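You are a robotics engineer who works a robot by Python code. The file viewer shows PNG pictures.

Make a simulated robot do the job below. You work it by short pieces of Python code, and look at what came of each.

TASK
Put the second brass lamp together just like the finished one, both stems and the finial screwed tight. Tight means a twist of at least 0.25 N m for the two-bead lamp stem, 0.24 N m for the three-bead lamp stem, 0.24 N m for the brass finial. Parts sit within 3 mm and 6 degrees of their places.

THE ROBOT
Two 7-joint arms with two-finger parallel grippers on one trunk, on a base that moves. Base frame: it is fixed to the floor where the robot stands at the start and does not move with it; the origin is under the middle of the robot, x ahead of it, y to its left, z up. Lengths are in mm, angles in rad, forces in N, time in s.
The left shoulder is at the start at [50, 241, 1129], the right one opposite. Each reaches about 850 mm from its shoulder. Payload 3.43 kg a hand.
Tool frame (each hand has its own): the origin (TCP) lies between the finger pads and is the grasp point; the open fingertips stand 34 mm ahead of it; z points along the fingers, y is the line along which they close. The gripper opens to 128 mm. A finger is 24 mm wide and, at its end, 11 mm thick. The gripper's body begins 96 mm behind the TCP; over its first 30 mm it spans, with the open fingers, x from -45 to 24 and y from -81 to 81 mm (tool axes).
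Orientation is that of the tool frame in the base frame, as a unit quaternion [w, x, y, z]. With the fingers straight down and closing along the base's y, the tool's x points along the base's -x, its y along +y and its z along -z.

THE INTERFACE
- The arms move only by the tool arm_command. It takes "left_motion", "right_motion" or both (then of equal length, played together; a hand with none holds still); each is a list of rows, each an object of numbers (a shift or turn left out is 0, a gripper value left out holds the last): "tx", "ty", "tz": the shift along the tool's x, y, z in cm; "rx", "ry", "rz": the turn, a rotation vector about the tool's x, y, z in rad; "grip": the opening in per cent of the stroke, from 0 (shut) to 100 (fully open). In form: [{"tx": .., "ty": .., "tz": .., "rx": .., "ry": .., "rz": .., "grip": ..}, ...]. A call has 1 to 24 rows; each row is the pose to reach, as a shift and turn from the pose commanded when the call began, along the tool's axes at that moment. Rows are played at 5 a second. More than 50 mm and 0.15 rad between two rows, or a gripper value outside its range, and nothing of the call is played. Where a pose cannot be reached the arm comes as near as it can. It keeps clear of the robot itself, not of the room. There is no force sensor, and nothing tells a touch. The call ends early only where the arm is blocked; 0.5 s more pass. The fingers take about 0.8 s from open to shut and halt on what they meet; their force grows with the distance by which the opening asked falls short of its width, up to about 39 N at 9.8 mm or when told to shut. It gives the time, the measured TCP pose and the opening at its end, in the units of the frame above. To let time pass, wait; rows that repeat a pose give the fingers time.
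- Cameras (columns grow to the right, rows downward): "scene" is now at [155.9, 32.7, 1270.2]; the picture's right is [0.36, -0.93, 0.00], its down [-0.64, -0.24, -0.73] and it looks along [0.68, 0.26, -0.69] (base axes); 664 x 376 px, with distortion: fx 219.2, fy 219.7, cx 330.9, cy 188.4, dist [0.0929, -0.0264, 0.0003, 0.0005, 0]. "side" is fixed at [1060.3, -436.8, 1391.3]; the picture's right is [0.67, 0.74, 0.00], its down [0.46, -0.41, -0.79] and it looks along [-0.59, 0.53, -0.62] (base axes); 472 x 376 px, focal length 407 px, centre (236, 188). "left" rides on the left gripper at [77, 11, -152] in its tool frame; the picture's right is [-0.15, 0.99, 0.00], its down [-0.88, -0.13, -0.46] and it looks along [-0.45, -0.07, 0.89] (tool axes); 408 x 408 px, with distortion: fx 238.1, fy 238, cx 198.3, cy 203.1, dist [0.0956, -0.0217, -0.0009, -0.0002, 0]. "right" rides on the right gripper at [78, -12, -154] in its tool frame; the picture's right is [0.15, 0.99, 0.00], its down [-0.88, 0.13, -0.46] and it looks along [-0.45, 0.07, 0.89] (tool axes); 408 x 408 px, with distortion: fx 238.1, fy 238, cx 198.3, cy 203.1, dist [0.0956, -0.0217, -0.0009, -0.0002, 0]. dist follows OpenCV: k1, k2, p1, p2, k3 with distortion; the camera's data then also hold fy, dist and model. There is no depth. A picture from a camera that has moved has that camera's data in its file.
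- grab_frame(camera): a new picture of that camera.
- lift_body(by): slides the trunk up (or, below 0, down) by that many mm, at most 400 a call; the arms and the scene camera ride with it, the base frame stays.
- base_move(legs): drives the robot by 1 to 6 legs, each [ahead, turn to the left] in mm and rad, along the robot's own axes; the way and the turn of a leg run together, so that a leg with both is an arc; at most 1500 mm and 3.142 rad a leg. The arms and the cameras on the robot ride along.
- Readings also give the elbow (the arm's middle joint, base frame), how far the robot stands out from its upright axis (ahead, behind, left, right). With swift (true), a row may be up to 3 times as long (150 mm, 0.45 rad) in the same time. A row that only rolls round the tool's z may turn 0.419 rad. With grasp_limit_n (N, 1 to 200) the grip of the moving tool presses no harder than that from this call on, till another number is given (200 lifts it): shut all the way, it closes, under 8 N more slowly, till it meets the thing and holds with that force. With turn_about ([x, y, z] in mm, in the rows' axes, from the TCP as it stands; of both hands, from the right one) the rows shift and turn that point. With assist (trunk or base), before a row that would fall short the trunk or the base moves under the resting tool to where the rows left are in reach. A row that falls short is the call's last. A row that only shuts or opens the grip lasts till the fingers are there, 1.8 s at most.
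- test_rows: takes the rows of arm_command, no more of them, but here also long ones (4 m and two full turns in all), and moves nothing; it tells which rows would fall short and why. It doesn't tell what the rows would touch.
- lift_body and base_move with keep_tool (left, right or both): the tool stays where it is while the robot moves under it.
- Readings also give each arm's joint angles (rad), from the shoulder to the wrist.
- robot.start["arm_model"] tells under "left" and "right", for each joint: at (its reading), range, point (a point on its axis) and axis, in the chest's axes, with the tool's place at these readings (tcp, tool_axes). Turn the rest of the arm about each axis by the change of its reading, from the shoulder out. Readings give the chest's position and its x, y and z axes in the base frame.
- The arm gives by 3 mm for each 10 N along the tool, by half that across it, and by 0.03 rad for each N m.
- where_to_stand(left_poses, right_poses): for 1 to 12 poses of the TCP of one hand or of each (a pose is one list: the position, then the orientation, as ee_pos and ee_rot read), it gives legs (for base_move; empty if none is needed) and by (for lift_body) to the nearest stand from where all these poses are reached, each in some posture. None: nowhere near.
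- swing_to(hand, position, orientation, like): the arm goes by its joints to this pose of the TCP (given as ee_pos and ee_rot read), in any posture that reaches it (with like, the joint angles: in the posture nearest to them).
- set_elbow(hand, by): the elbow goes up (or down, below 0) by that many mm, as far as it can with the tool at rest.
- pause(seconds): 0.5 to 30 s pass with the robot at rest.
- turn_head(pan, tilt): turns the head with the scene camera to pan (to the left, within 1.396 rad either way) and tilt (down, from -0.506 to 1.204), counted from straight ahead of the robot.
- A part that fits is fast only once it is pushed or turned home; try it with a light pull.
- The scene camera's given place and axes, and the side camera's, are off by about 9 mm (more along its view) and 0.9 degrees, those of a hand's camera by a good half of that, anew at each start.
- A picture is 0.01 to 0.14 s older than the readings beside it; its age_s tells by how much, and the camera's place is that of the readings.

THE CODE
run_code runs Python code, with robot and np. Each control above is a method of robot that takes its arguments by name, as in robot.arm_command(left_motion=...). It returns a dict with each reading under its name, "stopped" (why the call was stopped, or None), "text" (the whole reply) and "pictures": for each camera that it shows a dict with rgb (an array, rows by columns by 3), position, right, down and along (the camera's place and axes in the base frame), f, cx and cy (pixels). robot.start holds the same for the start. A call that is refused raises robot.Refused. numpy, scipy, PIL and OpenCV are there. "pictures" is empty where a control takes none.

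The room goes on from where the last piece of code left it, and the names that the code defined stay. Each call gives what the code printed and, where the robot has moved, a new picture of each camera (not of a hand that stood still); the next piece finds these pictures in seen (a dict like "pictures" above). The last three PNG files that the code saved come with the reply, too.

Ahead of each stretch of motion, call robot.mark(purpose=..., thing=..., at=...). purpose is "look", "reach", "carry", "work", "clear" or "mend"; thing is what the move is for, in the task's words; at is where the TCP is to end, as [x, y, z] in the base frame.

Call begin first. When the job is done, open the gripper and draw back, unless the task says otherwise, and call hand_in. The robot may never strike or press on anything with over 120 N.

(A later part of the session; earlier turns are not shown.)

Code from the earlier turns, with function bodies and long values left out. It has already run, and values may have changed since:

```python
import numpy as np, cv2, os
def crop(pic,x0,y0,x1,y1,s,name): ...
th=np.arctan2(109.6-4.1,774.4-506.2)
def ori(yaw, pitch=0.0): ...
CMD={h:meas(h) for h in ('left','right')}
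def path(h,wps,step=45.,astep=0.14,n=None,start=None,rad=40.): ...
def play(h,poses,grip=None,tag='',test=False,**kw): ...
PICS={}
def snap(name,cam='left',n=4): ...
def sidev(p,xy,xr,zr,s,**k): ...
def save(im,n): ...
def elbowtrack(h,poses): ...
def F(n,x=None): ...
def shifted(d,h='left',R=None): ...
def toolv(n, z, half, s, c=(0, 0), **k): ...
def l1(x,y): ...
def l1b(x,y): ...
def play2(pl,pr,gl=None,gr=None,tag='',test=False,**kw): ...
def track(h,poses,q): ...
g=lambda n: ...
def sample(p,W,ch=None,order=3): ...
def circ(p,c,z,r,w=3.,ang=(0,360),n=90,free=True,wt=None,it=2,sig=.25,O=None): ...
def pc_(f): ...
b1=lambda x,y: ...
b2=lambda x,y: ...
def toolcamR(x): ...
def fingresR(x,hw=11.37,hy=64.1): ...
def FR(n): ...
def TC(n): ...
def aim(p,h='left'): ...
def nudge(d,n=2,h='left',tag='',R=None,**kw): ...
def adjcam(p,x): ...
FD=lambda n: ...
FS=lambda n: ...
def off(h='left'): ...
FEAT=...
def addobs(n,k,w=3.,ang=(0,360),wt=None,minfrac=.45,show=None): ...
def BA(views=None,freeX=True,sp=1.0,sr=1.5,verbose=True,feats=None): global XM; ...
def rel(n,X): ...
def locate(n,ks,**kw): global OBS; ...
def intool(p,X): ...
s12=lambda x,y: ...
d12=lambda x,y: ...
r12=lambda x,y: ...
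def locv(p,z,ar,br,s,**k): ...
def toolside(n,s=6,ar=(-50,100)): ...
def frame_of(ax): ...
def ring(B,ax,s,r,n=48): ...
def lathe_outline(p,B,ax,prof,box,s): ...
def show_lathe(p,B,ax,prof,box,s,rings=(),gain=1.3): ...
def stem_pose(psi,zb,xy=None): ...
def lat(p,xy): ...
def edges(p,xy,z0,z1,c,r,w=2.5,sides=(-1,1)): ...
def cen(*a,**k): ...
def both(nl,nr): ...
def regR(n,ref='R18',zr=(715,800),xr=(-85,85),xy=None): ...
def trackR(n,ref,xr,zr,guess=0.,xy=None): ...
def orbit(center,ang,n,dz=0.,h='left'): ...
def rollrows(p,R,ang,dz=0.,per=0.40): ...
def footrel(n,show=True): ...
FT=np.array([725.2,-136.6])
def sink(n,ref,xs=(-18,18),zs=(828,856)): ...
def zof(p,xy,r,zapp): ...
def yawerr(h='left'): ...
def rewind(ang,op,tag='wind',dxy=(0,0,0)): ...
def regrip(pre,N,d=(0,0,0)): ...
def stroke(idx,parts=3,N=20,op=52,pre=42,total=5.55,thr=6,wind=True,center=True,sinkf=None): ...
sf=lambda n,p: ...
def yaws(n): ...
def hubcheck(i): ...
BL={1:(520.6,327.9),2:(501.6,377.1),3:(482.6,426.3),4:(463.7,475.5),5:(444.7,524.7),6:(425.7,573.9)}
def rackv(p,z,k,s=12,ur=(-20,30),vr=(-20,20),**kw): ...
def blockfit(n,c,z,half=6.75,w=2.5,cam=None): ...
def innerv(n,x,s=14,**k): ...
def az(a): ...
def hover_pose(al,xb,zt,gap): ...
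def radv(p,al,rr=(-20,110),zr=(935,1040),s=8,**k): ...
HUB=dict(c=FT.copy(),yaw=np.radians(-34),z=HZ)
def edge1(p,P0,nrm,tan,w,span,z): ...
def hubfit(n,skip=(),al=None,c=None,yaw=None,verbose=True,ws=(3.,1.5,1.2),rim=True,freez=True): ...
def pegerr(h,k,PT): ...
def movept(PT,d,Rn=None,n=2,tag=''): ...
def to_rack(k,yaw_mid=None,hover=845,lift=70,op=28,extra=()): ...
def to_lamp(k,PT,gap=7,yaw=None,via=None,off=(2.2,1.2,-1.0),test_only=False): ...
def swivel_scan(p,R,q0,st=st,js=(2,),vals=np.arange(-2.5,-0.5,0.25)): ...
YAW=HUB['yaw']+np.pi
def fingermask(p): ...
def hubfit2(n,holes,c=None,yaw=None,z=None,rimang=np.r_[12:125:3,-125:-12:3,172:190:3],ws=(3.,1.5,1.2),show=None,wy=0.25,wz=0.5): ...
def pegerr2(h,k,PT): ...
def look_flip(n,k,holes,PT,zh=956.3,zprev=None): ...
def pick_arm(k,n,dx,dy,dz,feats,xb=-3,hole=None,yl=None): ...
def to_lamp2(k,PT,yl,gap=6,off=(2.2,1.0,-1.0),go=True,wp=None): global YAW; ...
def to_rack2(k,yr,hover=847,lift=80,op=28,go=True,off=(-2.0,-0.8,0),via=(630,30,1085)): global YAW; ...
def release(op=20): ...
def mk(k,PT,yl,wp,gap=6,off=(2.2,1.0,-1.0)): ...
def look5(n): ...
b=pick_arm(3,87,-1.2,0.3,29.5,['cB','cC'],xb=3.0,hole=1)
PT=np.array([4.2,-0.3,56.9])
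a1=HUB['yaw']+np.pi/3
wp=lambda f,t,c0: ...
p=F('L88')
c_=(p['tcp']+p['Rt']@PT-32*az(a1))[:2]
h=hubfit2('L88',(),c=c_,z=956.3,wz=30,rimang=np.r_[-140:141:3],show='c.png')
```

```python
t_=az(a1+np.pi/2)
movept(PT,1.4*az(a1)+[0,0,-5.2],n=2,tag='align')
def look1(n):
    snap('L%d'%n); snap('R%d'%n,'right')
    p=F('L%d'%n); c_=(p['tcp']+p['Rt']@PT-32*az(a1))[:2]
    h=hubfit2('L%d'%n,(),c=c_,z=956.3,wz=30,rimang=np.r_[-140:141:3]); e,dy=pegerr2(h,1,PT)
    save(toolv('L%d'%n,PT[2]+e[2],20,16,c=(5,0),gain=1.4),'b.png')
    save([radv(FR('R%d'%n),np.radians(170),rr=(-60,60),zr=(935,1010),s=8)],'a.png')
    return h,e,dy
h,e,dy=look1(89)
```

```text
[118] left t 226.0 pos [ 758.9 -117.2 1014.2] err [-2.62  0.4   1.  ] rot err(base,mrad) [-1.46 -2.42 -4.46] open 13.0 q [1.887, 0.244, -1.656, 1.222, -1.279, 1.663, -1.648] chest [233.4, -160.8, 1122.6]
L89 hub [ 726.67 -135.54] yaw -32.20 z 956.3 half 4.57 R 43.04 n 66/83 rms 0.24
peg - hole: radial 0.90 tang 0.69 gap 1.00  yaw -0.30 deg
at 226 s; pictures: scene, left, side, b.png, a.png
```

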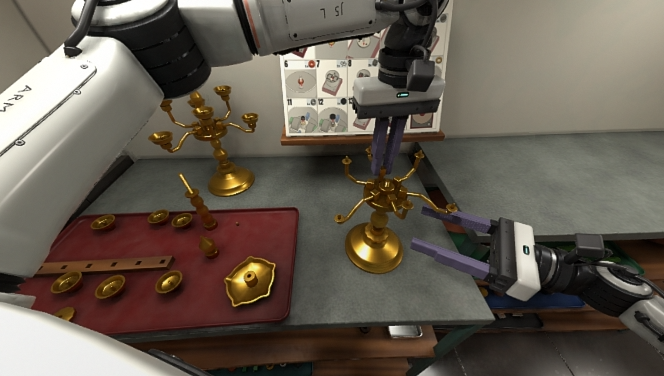

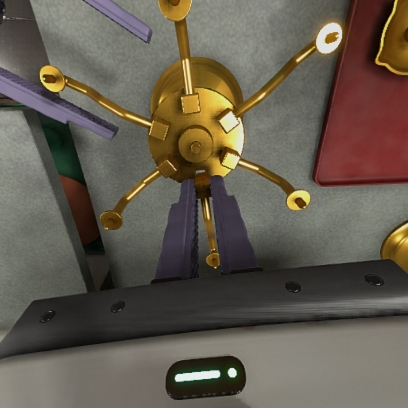

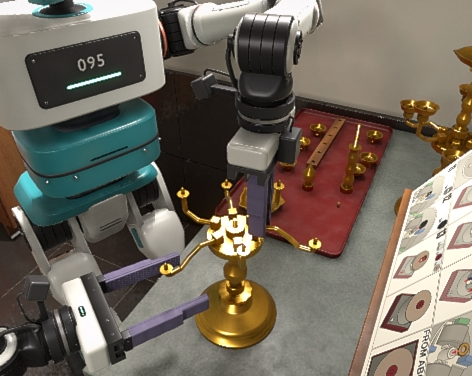

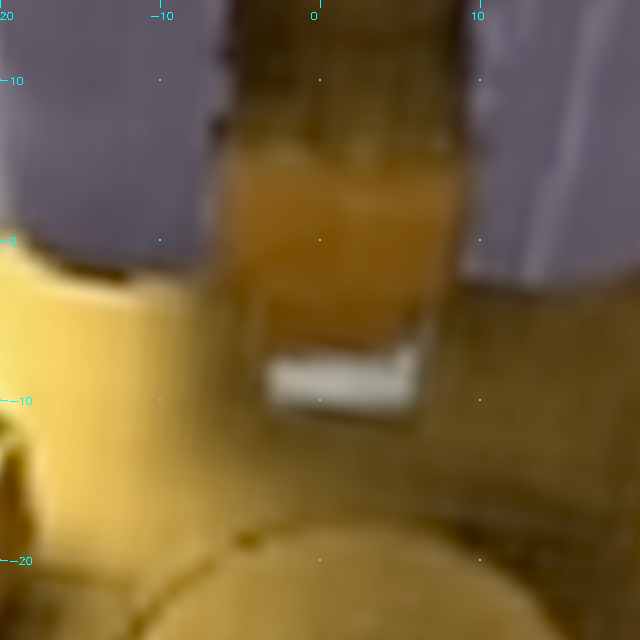

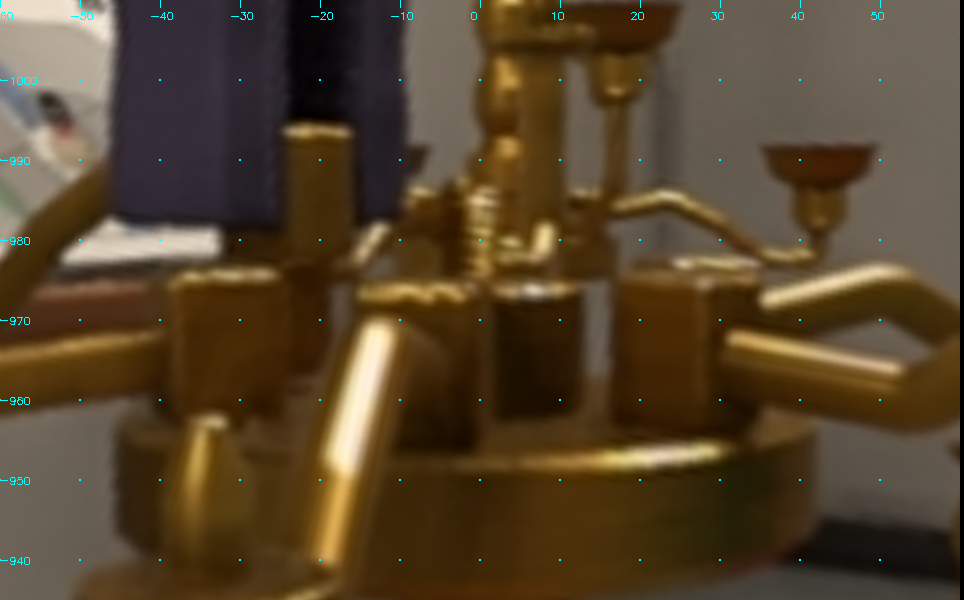

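```python
movept(PT,-1.2*az(a1)-0.4*t_+[0,0,-0.6],n=1,tag='align')
h,e,dy=look1(90)
```

```text
[119] left t 226.5 pos [ 758.6 -118.6 1013.3] err [-2.05 -0.09  0.7 ] rot err(base,mrad) [-1.46 -2.42 -4.46] open 13.0 q [1.885, 0.243, -1.658, 1.225, -1.281, 1.662, -1.644] chest [233.4, -160.7, 1122.6]
L90 hub [ 727.15 -135.62] yaw -32.20 z 956.3 half 4.57 R 43.19 n 64/79 rms 0.25
peg - hole: radial -0.40 tang -0.06 gap 0.10  yaw -0.30 deg
at 227 s; pictures: scene, side, b.png, a.png
```

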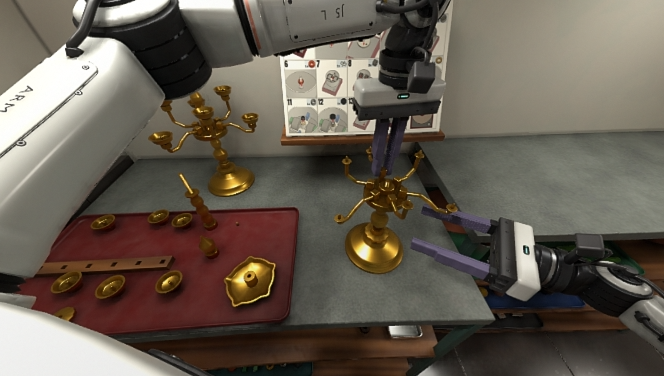

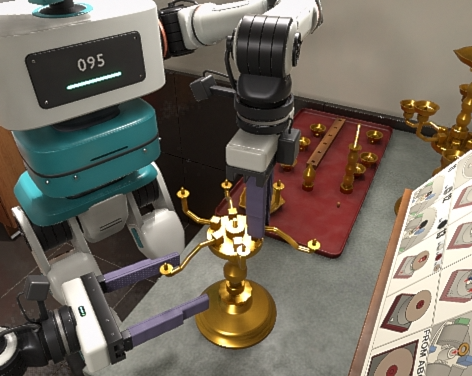

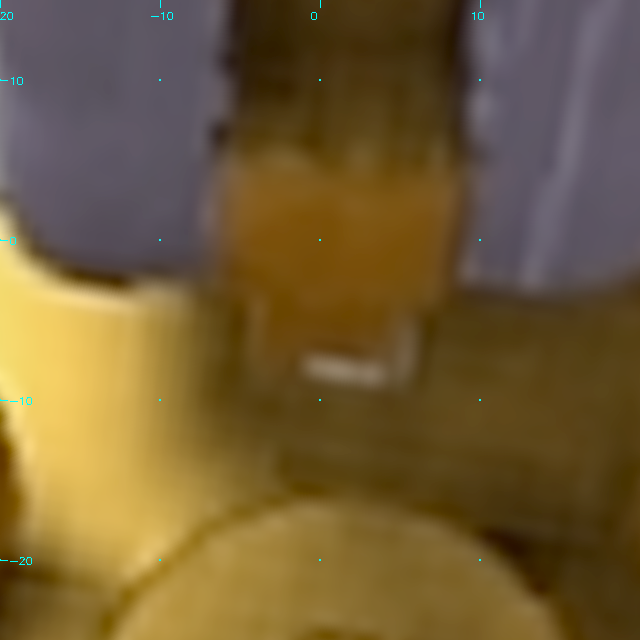

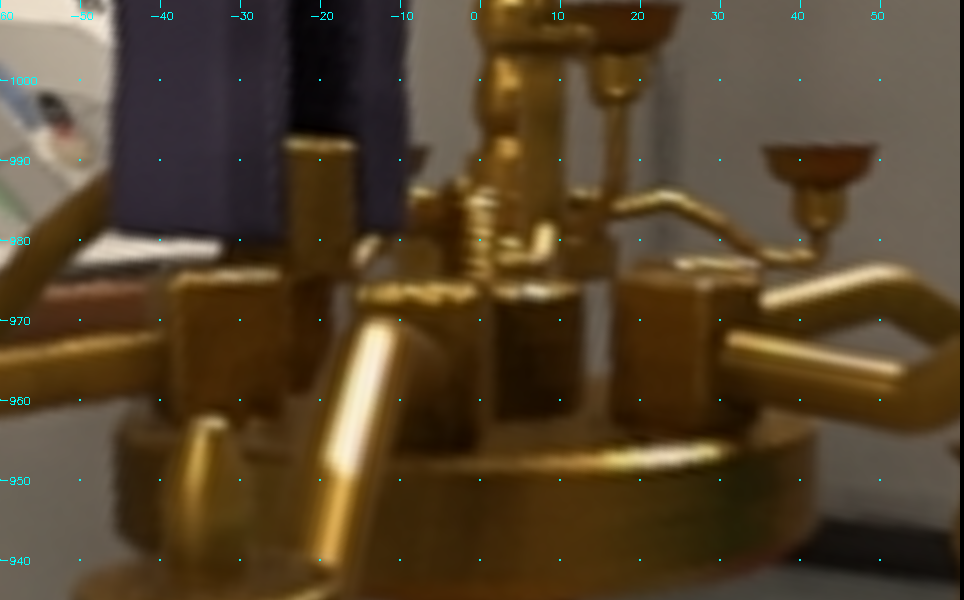

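```python
c0,Rc=CMD['left']; d=-0.1*az(a1)
play('left',[(c0+d+[0,0,-2.5],Rc),(c0+d+[0,0,-6.5],Rc)],tag='enter')
h,e,dy=look1(91)
```

```text
[120] left t 227.4 pos [ 759.  -119.5 1006.4] err [-1.56 -0.94  0.3 ] rot err(base,mrad) [-1.94 -0.48 -4.46] open 13.0 q [1.876, 0.246, -1.662, 1.232, -1.288, 1.651, -1.642] chest [233.3, -160.7, 1122.6]
L91 hub [ 727.04 -136.29] yaw -32.20 z 956.3 half 4.57 R 42.97 n 64/80 rms 0.20
peg - hole: radial -0.08 tang -0.50 gap -6.80  yaw -0.23 deg
at 227 s; pictures: scene, left, side, b.png, a.png
```

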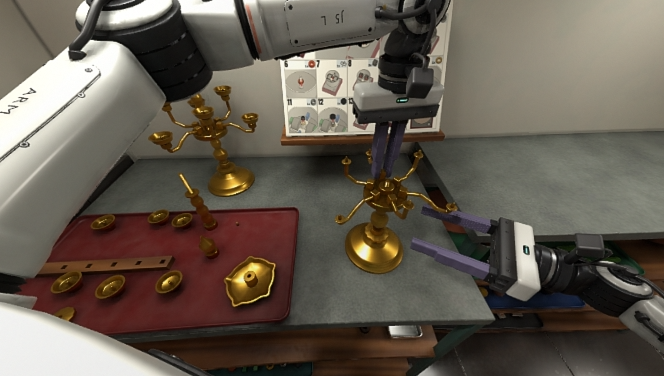

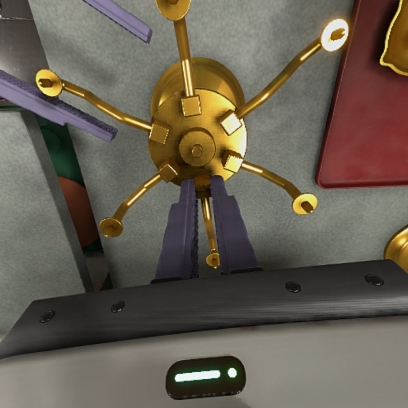

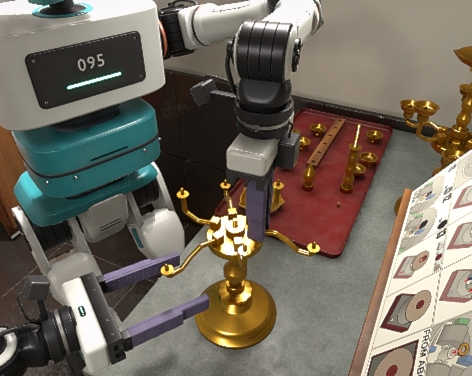

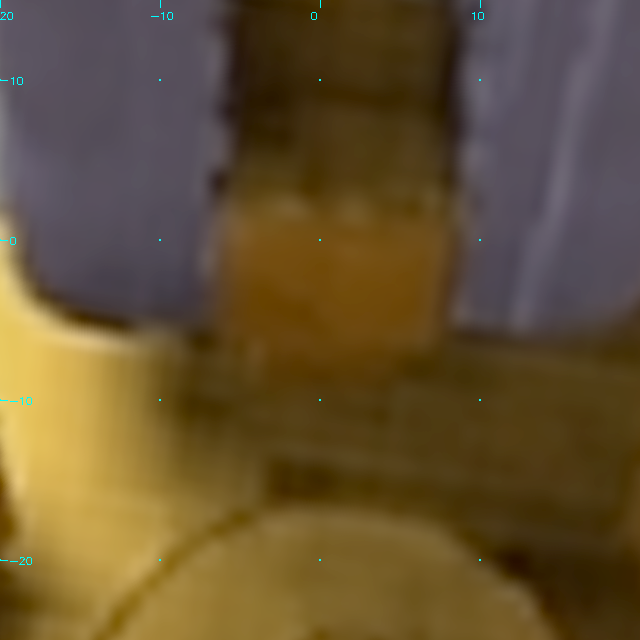

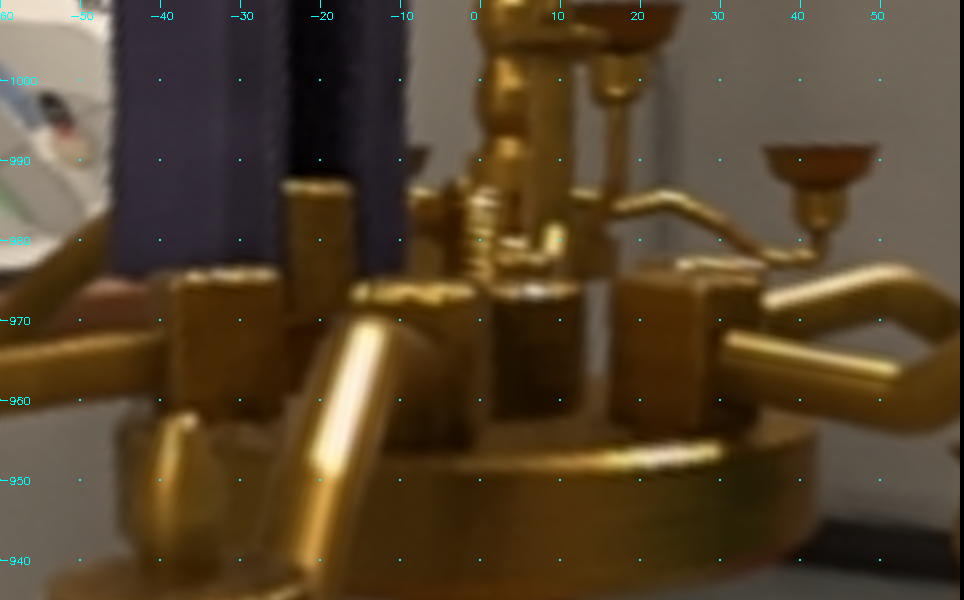

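```python
c0,Rc=CMD['left']
play('left',[(c0+[0,0,-4],Rc),(c0+[0,0,-8.5],Rc),(c0+[0,0,-12],Rc)],tag='seat')
h,e,dy=look1(92)
```

```text
[121] left t 228.3 pos [ 758.4 -120.5  997.1] err [-2.16 -1.94  3.  ] rot err(base,mrad) [-3.4  -2.9  -6.88] open 13.0 q [1.873, 0.248, -1.688, 1.246, -1.283, 1.621, -1.639] chest [233.1, -160.8, 1122.5]
L92 hub [ 726.5  -137.12] yaw -32.20 z 956.3 half 4.57 R 42.99 n 63/83 rms 0.19
peg - hole: radial -0.13 tang -0.70 gap -16.11  yaw -0.34 deg
at 228 s; pictures: scene, left, side, b.png, a.png
```

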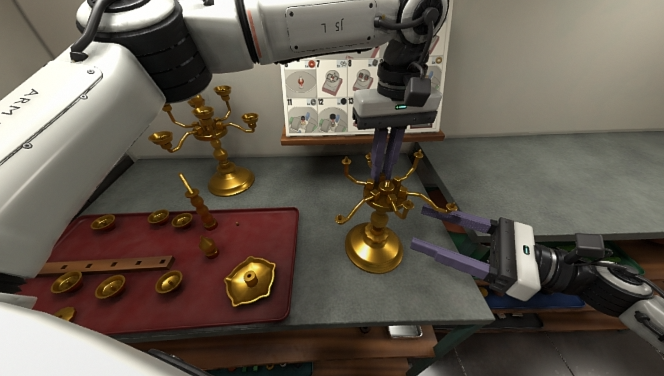

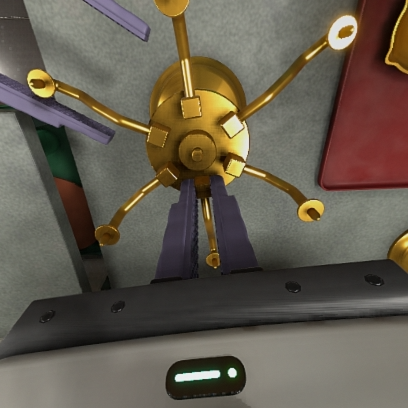

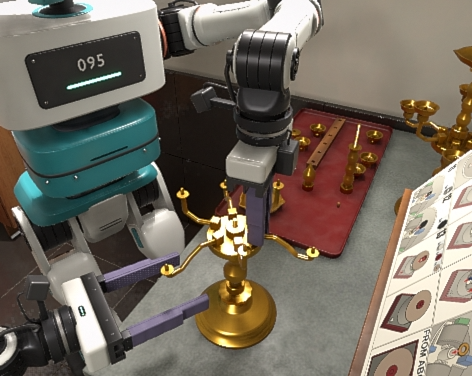

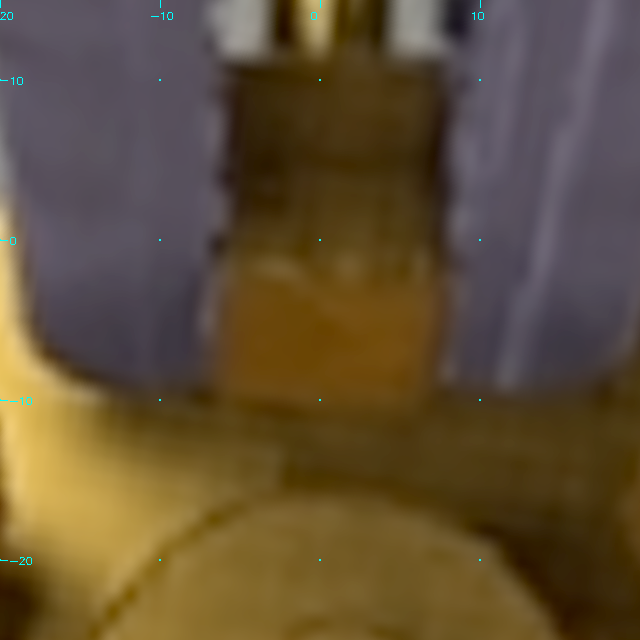

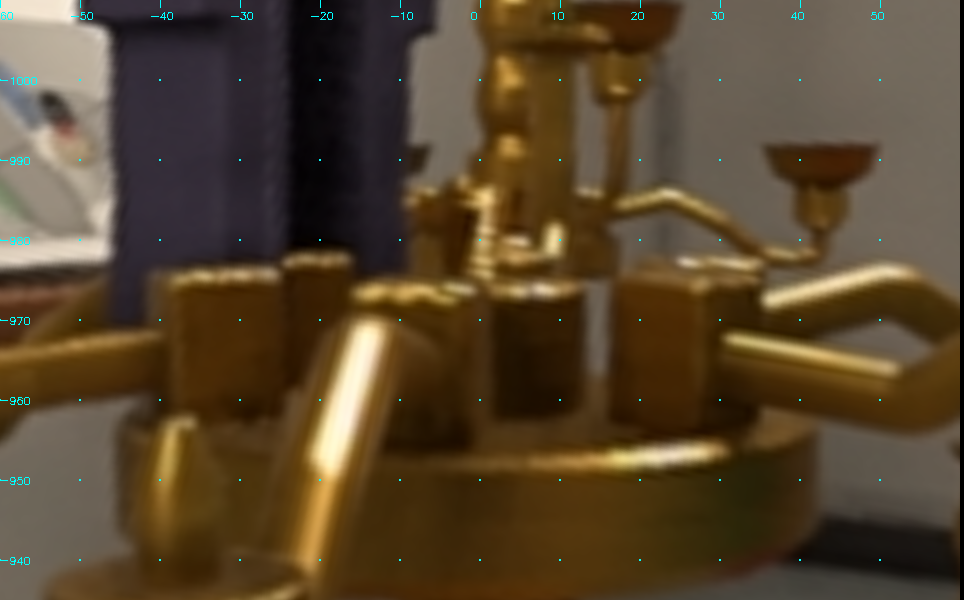

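```python
s3=np.array(FEAT['s3'][:2])
print([k for k in PICS if isinstance(k,str)])
save([sidev(F('L87l'),s3,(-40,40),(750,900),5),sidev(FS('S88'),s3,(-40,40),(750,960),5),sidev(FR('R86'),s3,(-40,40),(750,960),5)],'a.png')
```

```text
['L0', 'S0', 'R0', 'D0', 'L1', 'S1', 'R1', 'L2', 'S2', 'D2', 'L3', 'S3', 'D3', 'L3b', 'R3', 'L4', 'L5', 'L6', 'R6', 'S6', 'D6', 'L7', 'R7', 'L8', 'R8', 'L9', 'R9', 'L10', 'R10', 'L11', 'L12', 'R12', 'S12', 'D12', 'L13', 'L14', 'L15', 'L16', 'R16', 'D16', 'L17', 'L18', 'R18', 'S18', 'D18', 'L19', 'R19', 'L20', 'R20', 'L21', 'R21', 'L22', 'R22', 'L23', 'R23', 'L24', 'R24', 'L25', 'R25', 'L26', 'R26', 'L27', 'R27', 'L28', 'R28', 'L29', 'R29', 'R30a', 'L30', 'R30', 'L31', 'R31a', 'R31b', 'R31c', 'L32', 'R32a', 'L32a', 'R32b', 'L32b', 'R32c', 'L32c', 'R32d', 'L32d', 'L33', 'R33a', 'L33a', 'R33b', 'L33b', 'R33c', 'L33c', 'R33d', 'L33d', 'L34', 'R34', 'L35', 'R35', 'L36', 'L37', 'L38', 'R38', 'S38', 'L39', 'R39', 'S39', 'L40', 'R40', 'L41', 'R41', 'L42', 'R42', 'L43', 'L44', 'L45', 'D45', 'L46', 'R46', 'D46', 'L47', 'R47', 'L48', 'R48', 'L49', 'R49', 'L50', 'R50', 'L51', 'R51', 'L52', 'L53', 'L54', 'L55', 'R55', 'L56', 'R56', 'L57', 'R57', 'L58', 'R58', 'L59', 'R59', 'L60', 'R60', 'R61', 'L62', 'R62', 'L63', 'L64', 'L65', 'L66', 'R66', 'D66', 'S66', 'L67', 'R67', 'S67', 'L68', 'R68', 'S68', 'L69', 'R69', 'S69', 'L70', 'R70', 'S70', 'R71', 'L72', 'R72', 'S72', 'L73', 'L73g', 'L73l', 'L74', 'R74', 'S74', 'L75', 'R75', 'S75', 'L76', 'R76', 'S76', 'L77', 'R77', 'S77', 'L78', 'R78', 'S78', 'L79', 'R79', 'S79', 'L80', 'L80g', 'L80l', 'L81', 'R81', 'S81', 'L82', 'R82', 'L83', 'R83', 'L84', 'R84', 'L85', 'R85', 'L86', 'R86', 'S86', 'L87', 'L87g', 'L87l', 'L88', 'R88', 'S88', 'L89', 'R89', 'L90', 'R90', 'L91', 'R91', 'L92', 'R92']
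at 228 s; pictures: a.png
```

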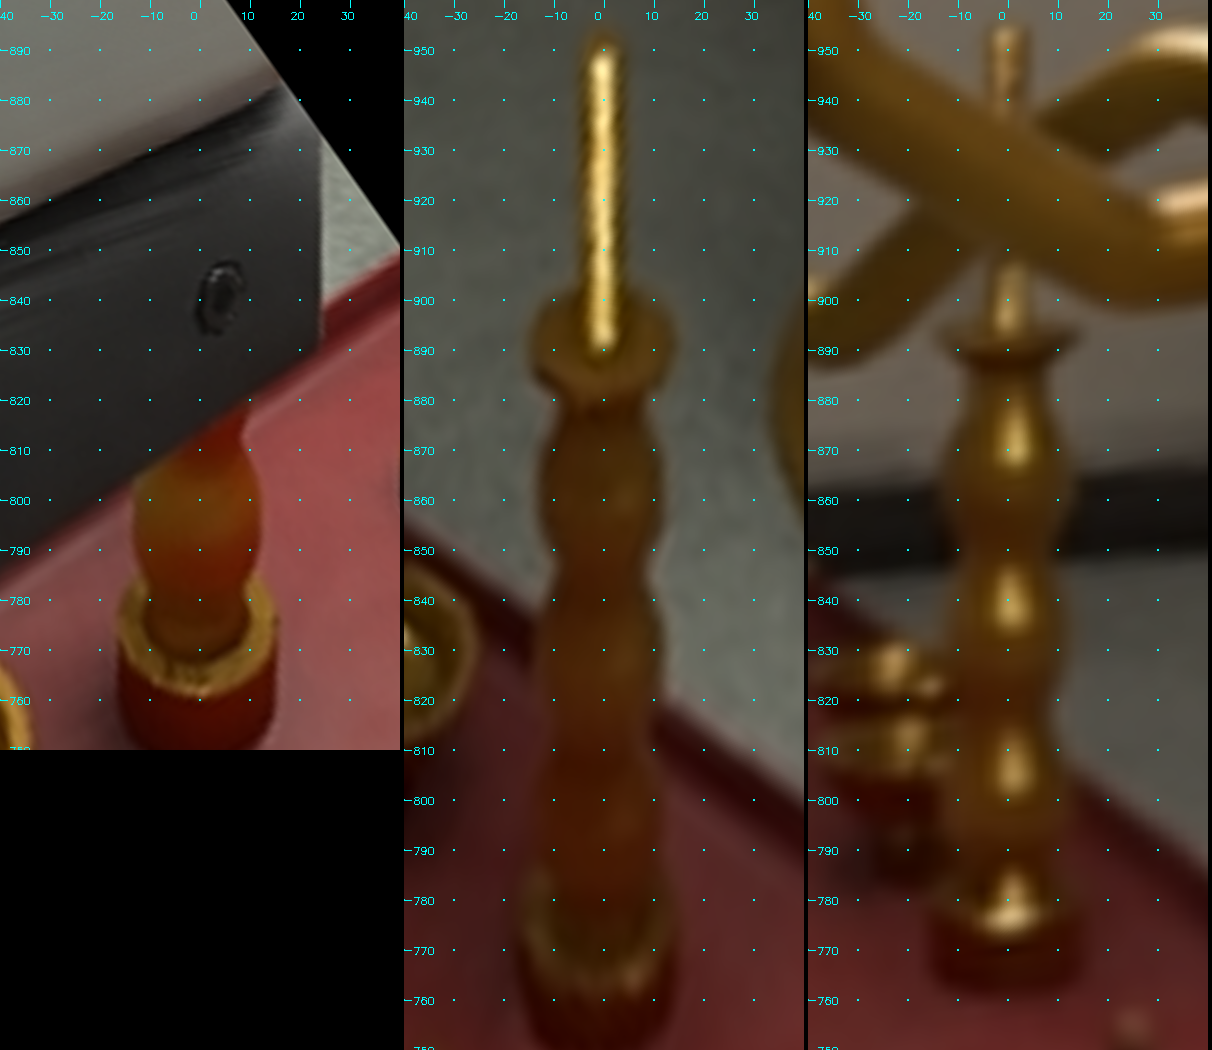

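```python
c0,Rc=CMD['left']; y0=YAW; yr=0.75; f=lambda s: ori(y0+(yr-y0)*s)
hov=np.r_[s3,940.]+[0.5,0,0]
def mk3():
    c0,Rc=CMD['left']
    return path('left',[(c0+[0,0,85],ori(y0)),([690,50,1070],f(0.5)),(hov+[-6,-30,75],f(1)),(hov+[0,0,45],f(1)),(hov,f(1))],rad=30,astep=0.148)
ps=mk3(); r=play('left',ps+[(hov-[0,0,55],f(1))],test=True); assert 'every row' in r['text']
release(19)
ps=mk3()
robot.mark(purpose='reach',thing='three-bead lamp stem',at=[*s3,886])
play('left',ps,grip=[19]*3+[46]*(len(ps)-3),tag='over stem3'); YAW=yr
snap('L93'); snap('R93','right'); snap('S93','scene'); snap('D93','side')
save([radv(FR('R93'),np.radians(170),rr=(-125,125),zr=(920,1030),s=6)],'a.png')
p=locate('L93',['s3','cA']); b=intool(p,[*s3,890.8]); print(b)
save(toolv('L93',b[2],30,10),'b.png')
```

```text
16 every row is in reach
[122] left t 229.2 pos [ 759.3 -118.5 1000.1] err [-1.26  0.06  2.5 ] rot err(base,mrad) [-4.86 -5.32 -2.52] open 19.1 q [1.874, 0.246, -1.686, 1.239, -1.281, 1.627, -1.642] chest [233.3, -160.7, 1122.4]
[123] left t 232.7 pos [646.  304.6 944.7] err [-0.1  -2.06  4.7 ] rot err(base,mrad) [-2.99 -3.33 -4.59] open 46.0 q [1.845, 1.45, -1.695, 1.744, -1.513, 1.709, -2.068] chest [232.9, -159.9, 1124.0]
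L93 s3 (646.56, 306.23) z 890.9 r 15.10 n 54/60 rms 0.20 
L93 cA (484.85, 262.96) z 790.1 r 24.38 n 24/60 rms 0.11 REJECT
L93 adj [-0.56  0.74 -1.19 -0.02  0.09  0.  ] tcp [645.44 305.34 943.51]
[-0.98  1.03 52.71]
at 233 s; pictures: scene, left, side, a.png, b.png
```

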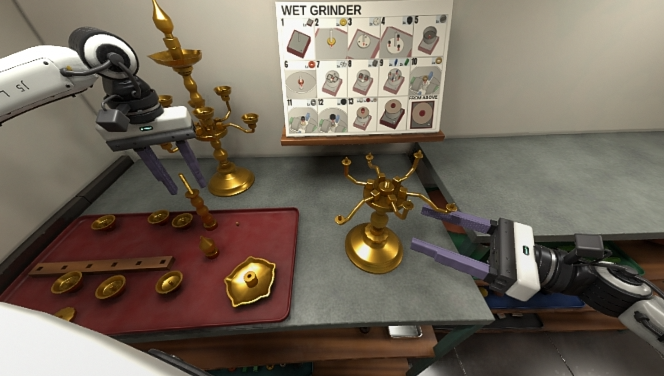

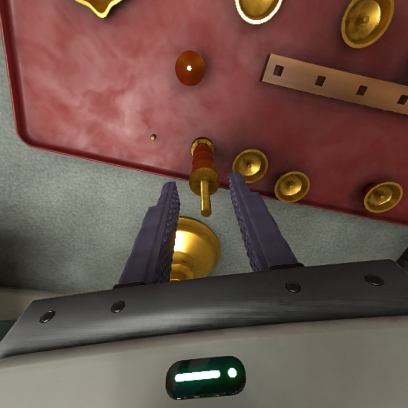

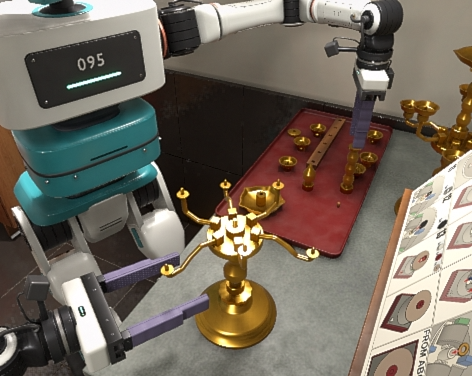

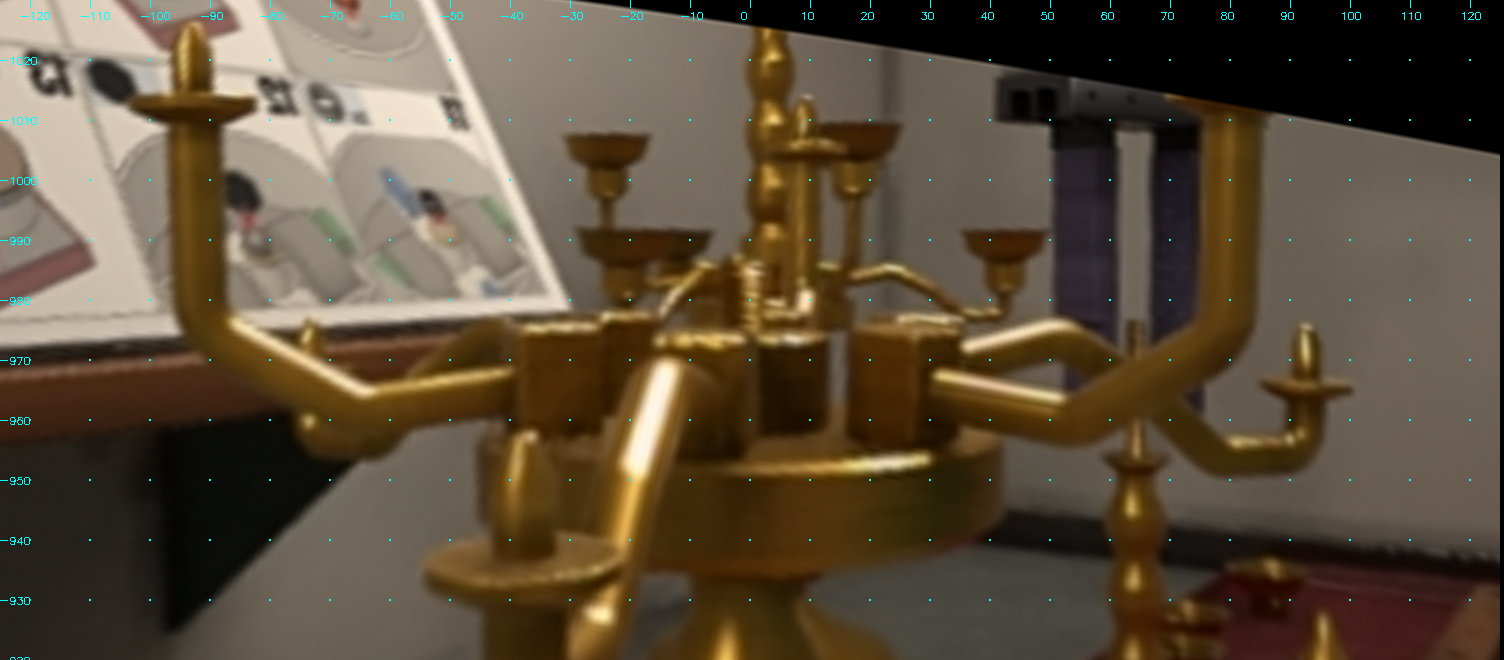

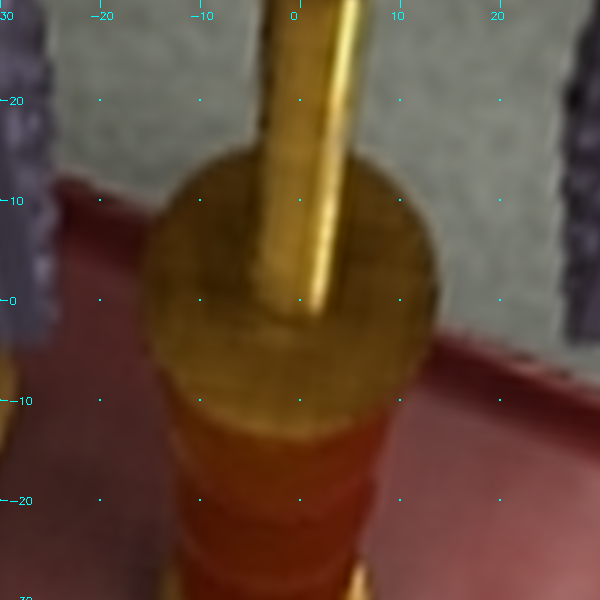

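```python
c0,Rc=CMD['left']; tg=shifted(Rc@np.array([-0.8,0.8,55.0]))
play('left',path('left',[(tg[0]+[0,0,25],tg[1]),tg],n=4,rad=0),grip=[46,44,40,38],tag='down to stem3')
snap('L94'); p=locate('L94',['s3']); b=intool(p,[*s3,890.8]); print(b)
save(toolv('L94',b[2],30,10),'b.png')
```

```text
[124] left t 233.8 pos [644.6 306.5 887.6] err [-1.54 -1.29  2.6 ] rot err(base,mrad) [-0.73  1.86 -0.14] open 38.2 q [1.73, 1.466, -1.745, 1.758, -1.557, 1.553, -2.066] chest [233.0, -159.8, 1124.0]
L94 s3 (646.62, 306.65) z 890.9 r 15.09 n 53/60 rms 0.21 
L94 adj [-0.37  0.51 -1.41 -0.05 -0.09  0.  ] tcp [644.23 307.01 886.19]
[-0.75 -1.2  -4.61]
at 234 s; pictures: scene, left, side, b.png
```

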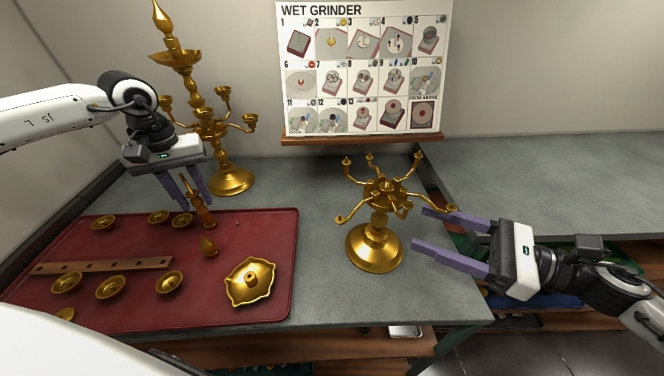

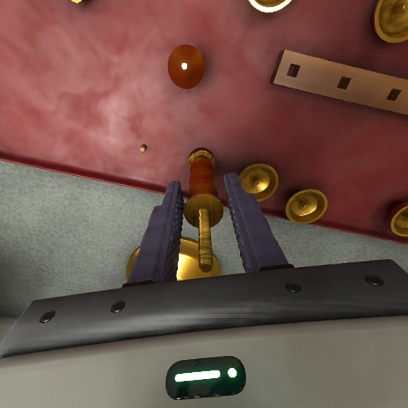

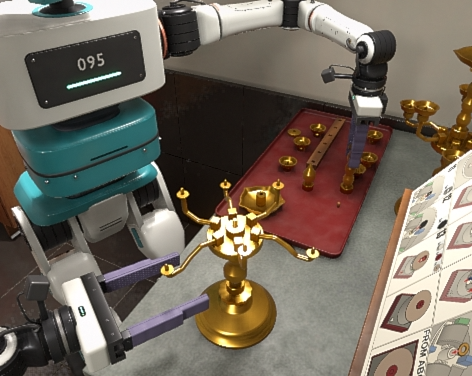

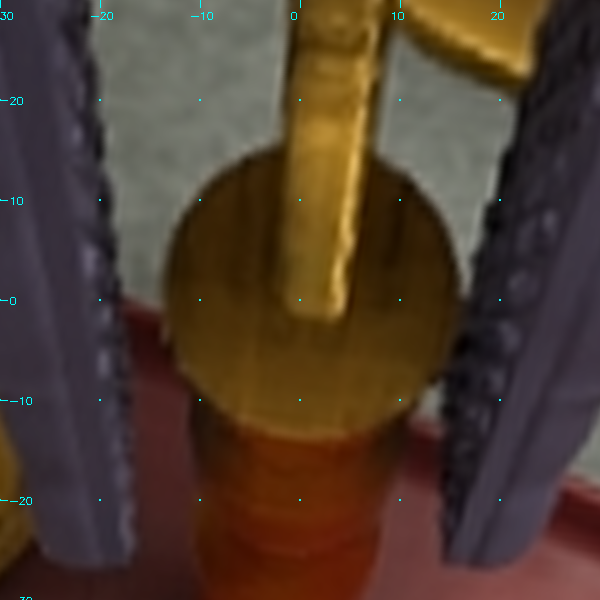

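```python
c0,Rc=CMD['left']; tg=shifted(Rc@np.array([-0.4,-0.7,0]))
play('left',[tg,tg,tg,tg],grip=[34,27,0,0],tag='grip stem3')
def collar(n,z):
    f=circ(TC(n),(0,0),z,15,2.5,ang=[(-60,60),(120,160),(200,240)]); print(n,'collar',pc_(f),'z by size %.1f'%((z+160.5)*15.05/f['r']-160.5)); return f
def base3(n,z):
    f=circ(TC(n),(0,0),z,15.7,3,ang=[(-100,100)]); print(n,'base',pc_(f)); return f
snap('L95'); collar('L95',-4.6); base3('L95',110)
robot.mark(purpose='carry',thing='three-bead lamp stem',at=[*FT,1100])
c0,Rc=CMD['left']
play('left',[(c0+[0,0,z],Rc) for z in (1.5,4,7,10)],tag='lift stem3')
snap('L96'); collar('L96',-4.6); base3('L96',110)
save([toolv('L95',-4.6,25,10,c=(10,0)),toolv('L96',-4.6,25,10,c=(10,0))],'a.png')
save([toolv('L95',110,30,9,gain=1.4),toolv('L96',110,30,9,gain=1.4)],'b.png')
```

```text
[125] left t 235.4 pos [644.6 307.4 886.1] err [-2.31 -0.15  1.1 ] rot err(base,mrad) [ 1.13  2.6  -0.14] open 29.6 q [1.73, 1.463, -1.745, 1.758, -1.557, 1.553, -2.065] chest [232.9, -159.8, 1124.0]
L95 collar (-0.94, -0.27) z -4.6 r 14.97 n 47/50 rms 0.16 z by size -3.8
L95 base (-0.46, -0.03) z 110.0 r 15.57 n 37/50 rms 0.21
[126] left t 236.6 pos [644.9 306.6 896.6] err [-2.01 -0.95  1.6 ] rot err(base,mrad) [ 1.13  2.6  -0.14] open 29.6 q [1.742, 1.463, -1.728, 1.758, -1.55, 1.581, -2.063] chest [233.1, -159.6, 1124.0]
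L96 collar (-0.92, -0.29) z -4.6 r 14.99 n 44/50 rms 0.16 z by size -4.0
L96 base (-0.99, -0.25) z 110.0 r 16.03 n 35/50 rms 0.24
at 237 s; pictures: scene, left, side, a.png, b.png
```

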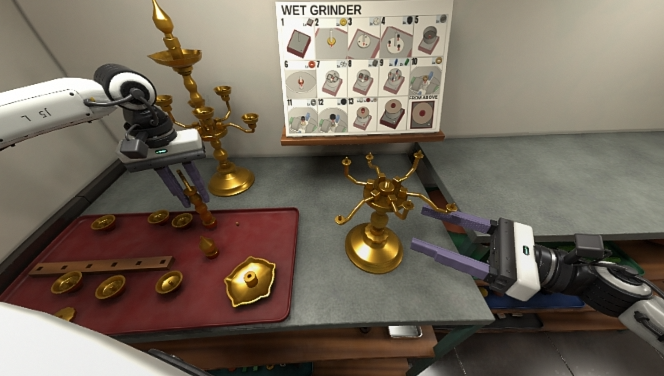

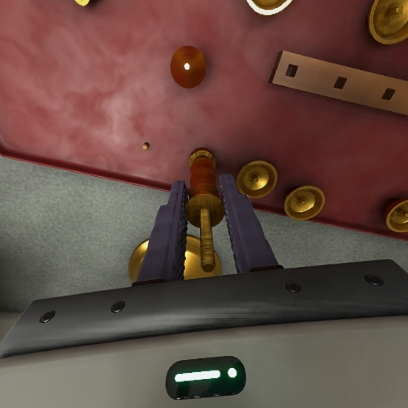

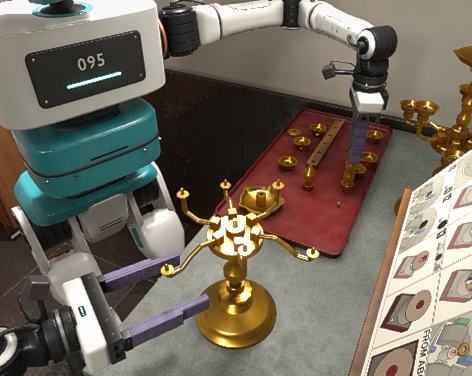

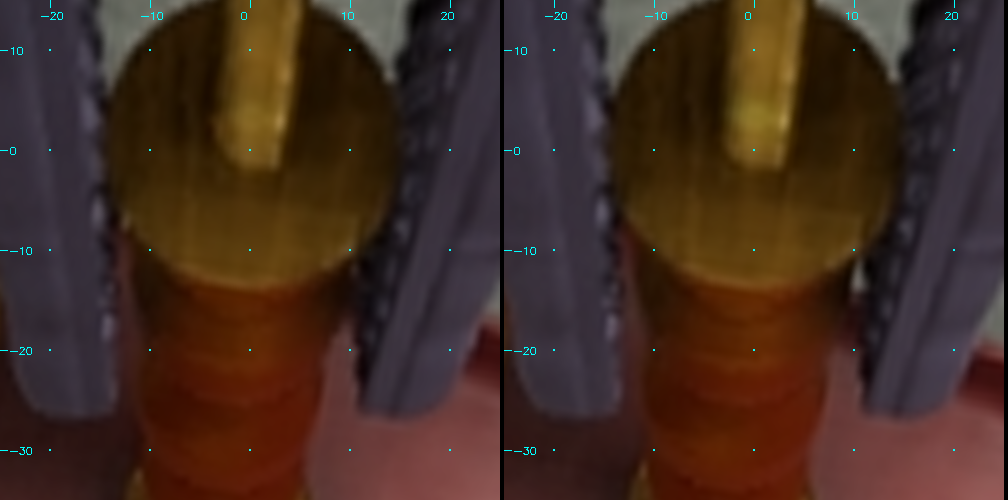

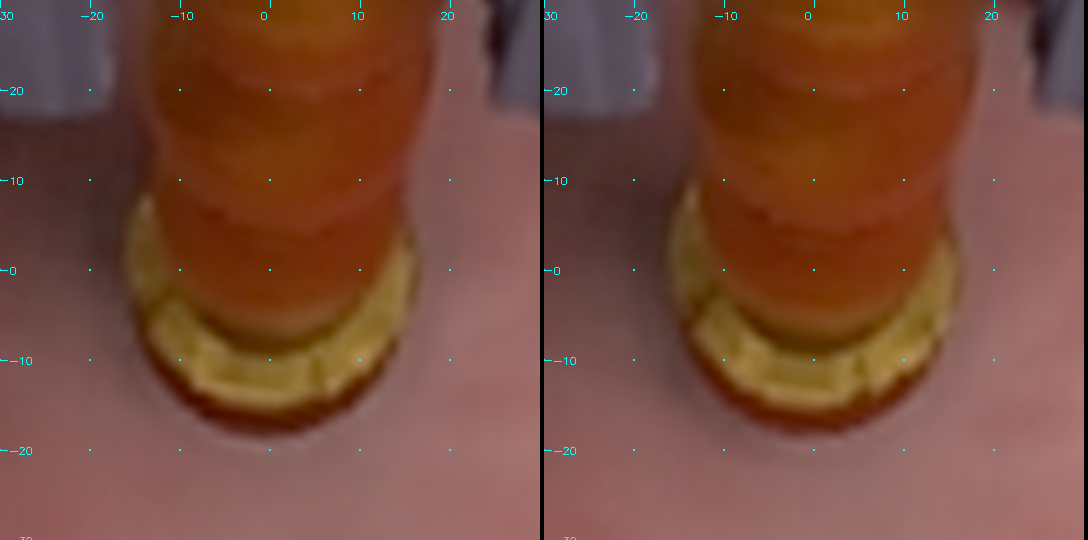

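```python
c0,Rc=CMD['left']
play('left',[(c0+[0,0,z],Rc) for z in (3,8,14,21,28)],tag='lift stem3')
snap('L97'); collar('L97',-4.6); base3('L97',110)
save([toolv('L96',110,30,9,gain=1.4),toolv('L97',110,30,9,gain=1.4)],'b.png')
PS=np.array([-0.9,-0.25,121.7])
c0,Rc=CMD['left']; y0=YAW; yl=4.75; f=lambda s: ori(y0+(yl-y0)*s); R=ori(yl)
AX=np.array([726.0,-136.5])
tgt=np.r_[AX,985.0+7]-R@PS+[2.2,1.0,-1.5]
def mk3():
    return path('left',[(c0+[-3,-25,25],f(0.02)),([625,150,1020],f(0.25)),([610,10,1105],f(0.5)),([640,-75,1128],f(0.7)),(tgt+[-5,3,16],f(0.98)),(tgt+[0,0,8],R)],step=30,rad=30,astep=0.148)+[(tgt+[0,0,3],R),(tgt,R)]
ps=mk3(); play('left',ps+[(tgt-[0,0,22],R)],test=True)
for p_,R_ in ps[::2]: print(np.round(p_),'base z %.0f r %.0f az %.0f'%(p_[2]-122,np.linalg.norm(p_[:2]-AX),np.degrees(np.arctan2(*(p_[:2]-AX)[::-1]))))
elbowtrack('left',ps[::3])
```

```text
[127] left t 237.9 pos [645.6 306.8 923.3] err [-1.31 -0.75  0.3 ] rot err(base,mrad) [ 1.13  2.6  -0.14] open 29.6 q [1.778, 1.459, -1.681, 1.747, -1.531, 1.662, -2.068] chest [233.1, -159.6, 1124.0]
L97 collar (-0.89, -0.27) z -4.6 r 15.04 n 30/50 rms 0.17 z by size -4.4
L97 base (-0.96, -0.18) z 110.0 r 16.14 n 39/50 rms 0.29
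32 every row is in reach
[645. 295. 936.] base z 814 r 439 az 101
[640. 252. 964.] base z 842 r 398 az 103
[634. 210. 987.] base z 865 r 359 az 105
[ 628.  168. 1010.] base z 888 r 320 az 108
[ 623.  127. 1034.] base z 912 r 283 az 111
[ 618.   86. 1059.] base z 937 r 247 az 116
[ 614.   45. 1084.] base z 962 r 213 az 122
[ 612.    6. 1106.] base z 984 r 182 az 129
[ 623.  -26. 1115.] base z 993 r 152 az 133
[ 633.  -57. 1123.] base z 1001 r 122 az 139
[ 649.  -81. 1128.] base z 1006 r 95 az 144
[ 671.  -96. 1128.] base z 1006 r 69 az 144
[ 692. -111. 1128.] base z 1006 r 42 az 142
[ 714. -125. 1128.] base z 1006 r 16 az 137
[ 728. -135. 1120.] base z 998 r 3 az 38
[ 728. -135. 1112.] base z 990 r 3 az 38
[645. 295. 936.] [ 1.8   1.44 -1.67  1.77 -1.52  1.69 -1.99] 0.0 elbow uv [ 475.  224. 1135.]
[637. 231. 976.] [ 1.87  1.37 -1.62  1.9  -1.43  1.78 -1.37] 0.0 elbow uv [ 492.  211. 1147.]
[ 628.  168. 1010.] [ 1.95  1.24 -1.6   1.98 -1.32  1.82 -0.72] 0.0 elbow uv [ 516.  187. 1167.]
[ 620.  106. 1046.] [ 2.04  1.08 -1.59  1.99 -1.2   1.83 -0.09] 0.0 elbow uv [ 540.  150. 1198.]
[ 614.   45. 1084.] [ 2.15  0.88 -1.61  1.94 -1.08  1.81  0.5 ] 0.0 elbow uv [ 554.  105. 1239.]
[ 617.  -10. 1110.] [ 2.23  0.7  -1.65  1.83 -0.99  1.77  1.  ] 0.0 elbow uv [ 556.   57. 1276.]
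[ 633.  -57. 1123.] [ 2.28  0.53 -1.72  1.68 -0.94  1.72  1.42] 0.0 elbow uv [ 551.   10. 1303.]
[ 660.  -88. 1128.] [ 2.3   0.39 -1.8   1.52 -0.91  1.69  1.79] 0.0 elbow uv [ 543.  -29. 1317.]
[ 692. -111. 1128.] [ 2.3   0.27 -1.88  1.33 -0.87  1.67  2.13] 0.0 elbow uv [ 537.  -66. 1323.]
[ 725. -132. 1125.] [ 2.28  0.13 -1.96  1.12 -0.83  1.66  2.47] 0.0 elbow uv [ 530. -107. 1320.]
[ 728. -135. 1112.] [ 2.27  0.13 -1.98  1.14 -0.83  1.63  2.52] 0.0 elbow uv [ 532. -109. 1316.]
at 238 s; pictures: scene, left, side, b.png
```

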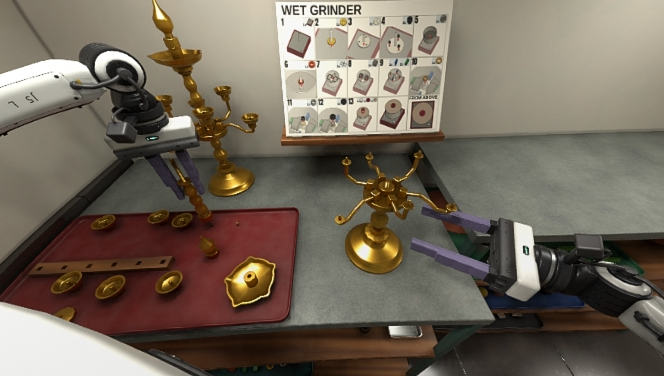

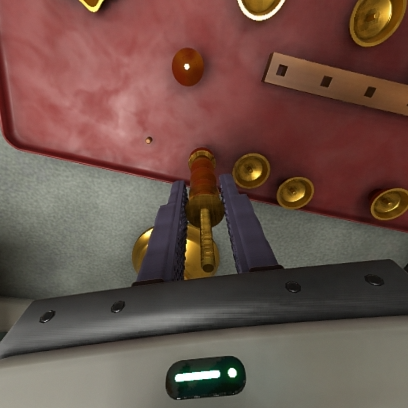

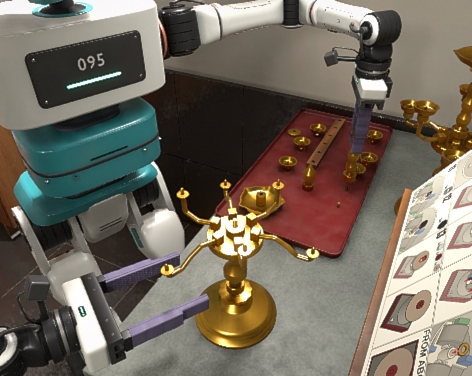

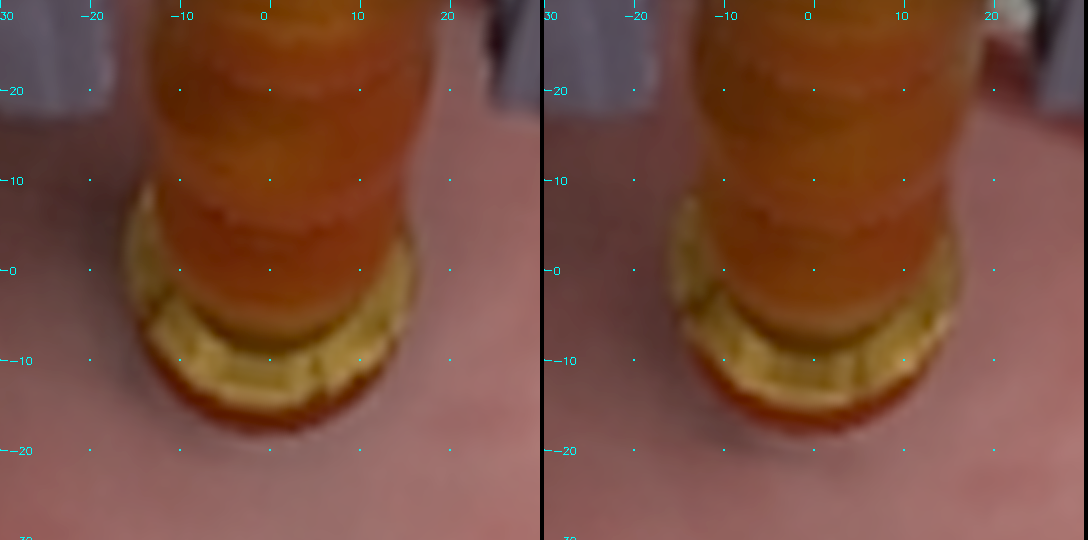

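```python
play('left',ps,tag='stem3 over stud'); YAW=yl
snap('L98'); snap('R98','right')
collar('L98',-4.6); fb=base3('L98',110)
save([radv(FR('R98'),np.radians(170),rr=(-50,50),zr=(950,1030),s=10)],'a.png')
save(toolv('L98',110,50,9,gain=1.1),'b.png')
```

```text
[128] left t 245.0 pos [ 729.1 -135.5 1114.5] err [ 0.68 -0.91  2.3 ] rot err(base,mrad) [ 2.77  2.88 -3.67] open 29.6 q [2.25, 0.131, -1.946, 1.124, -0.857, 1.655, 2.531] chest [232.7, -159.0, 1125.4]
L98 collar (-0.21, 0.09) z -4.6 r 15.62 n 27/50 rms 0.26 z by size -10.3
L98 base (-0.30, -0.25) z 110.0 r 15.68 n 29/50 rms 0.21
at 245 s; pictures: scene, left, side, a.png, b.png
```

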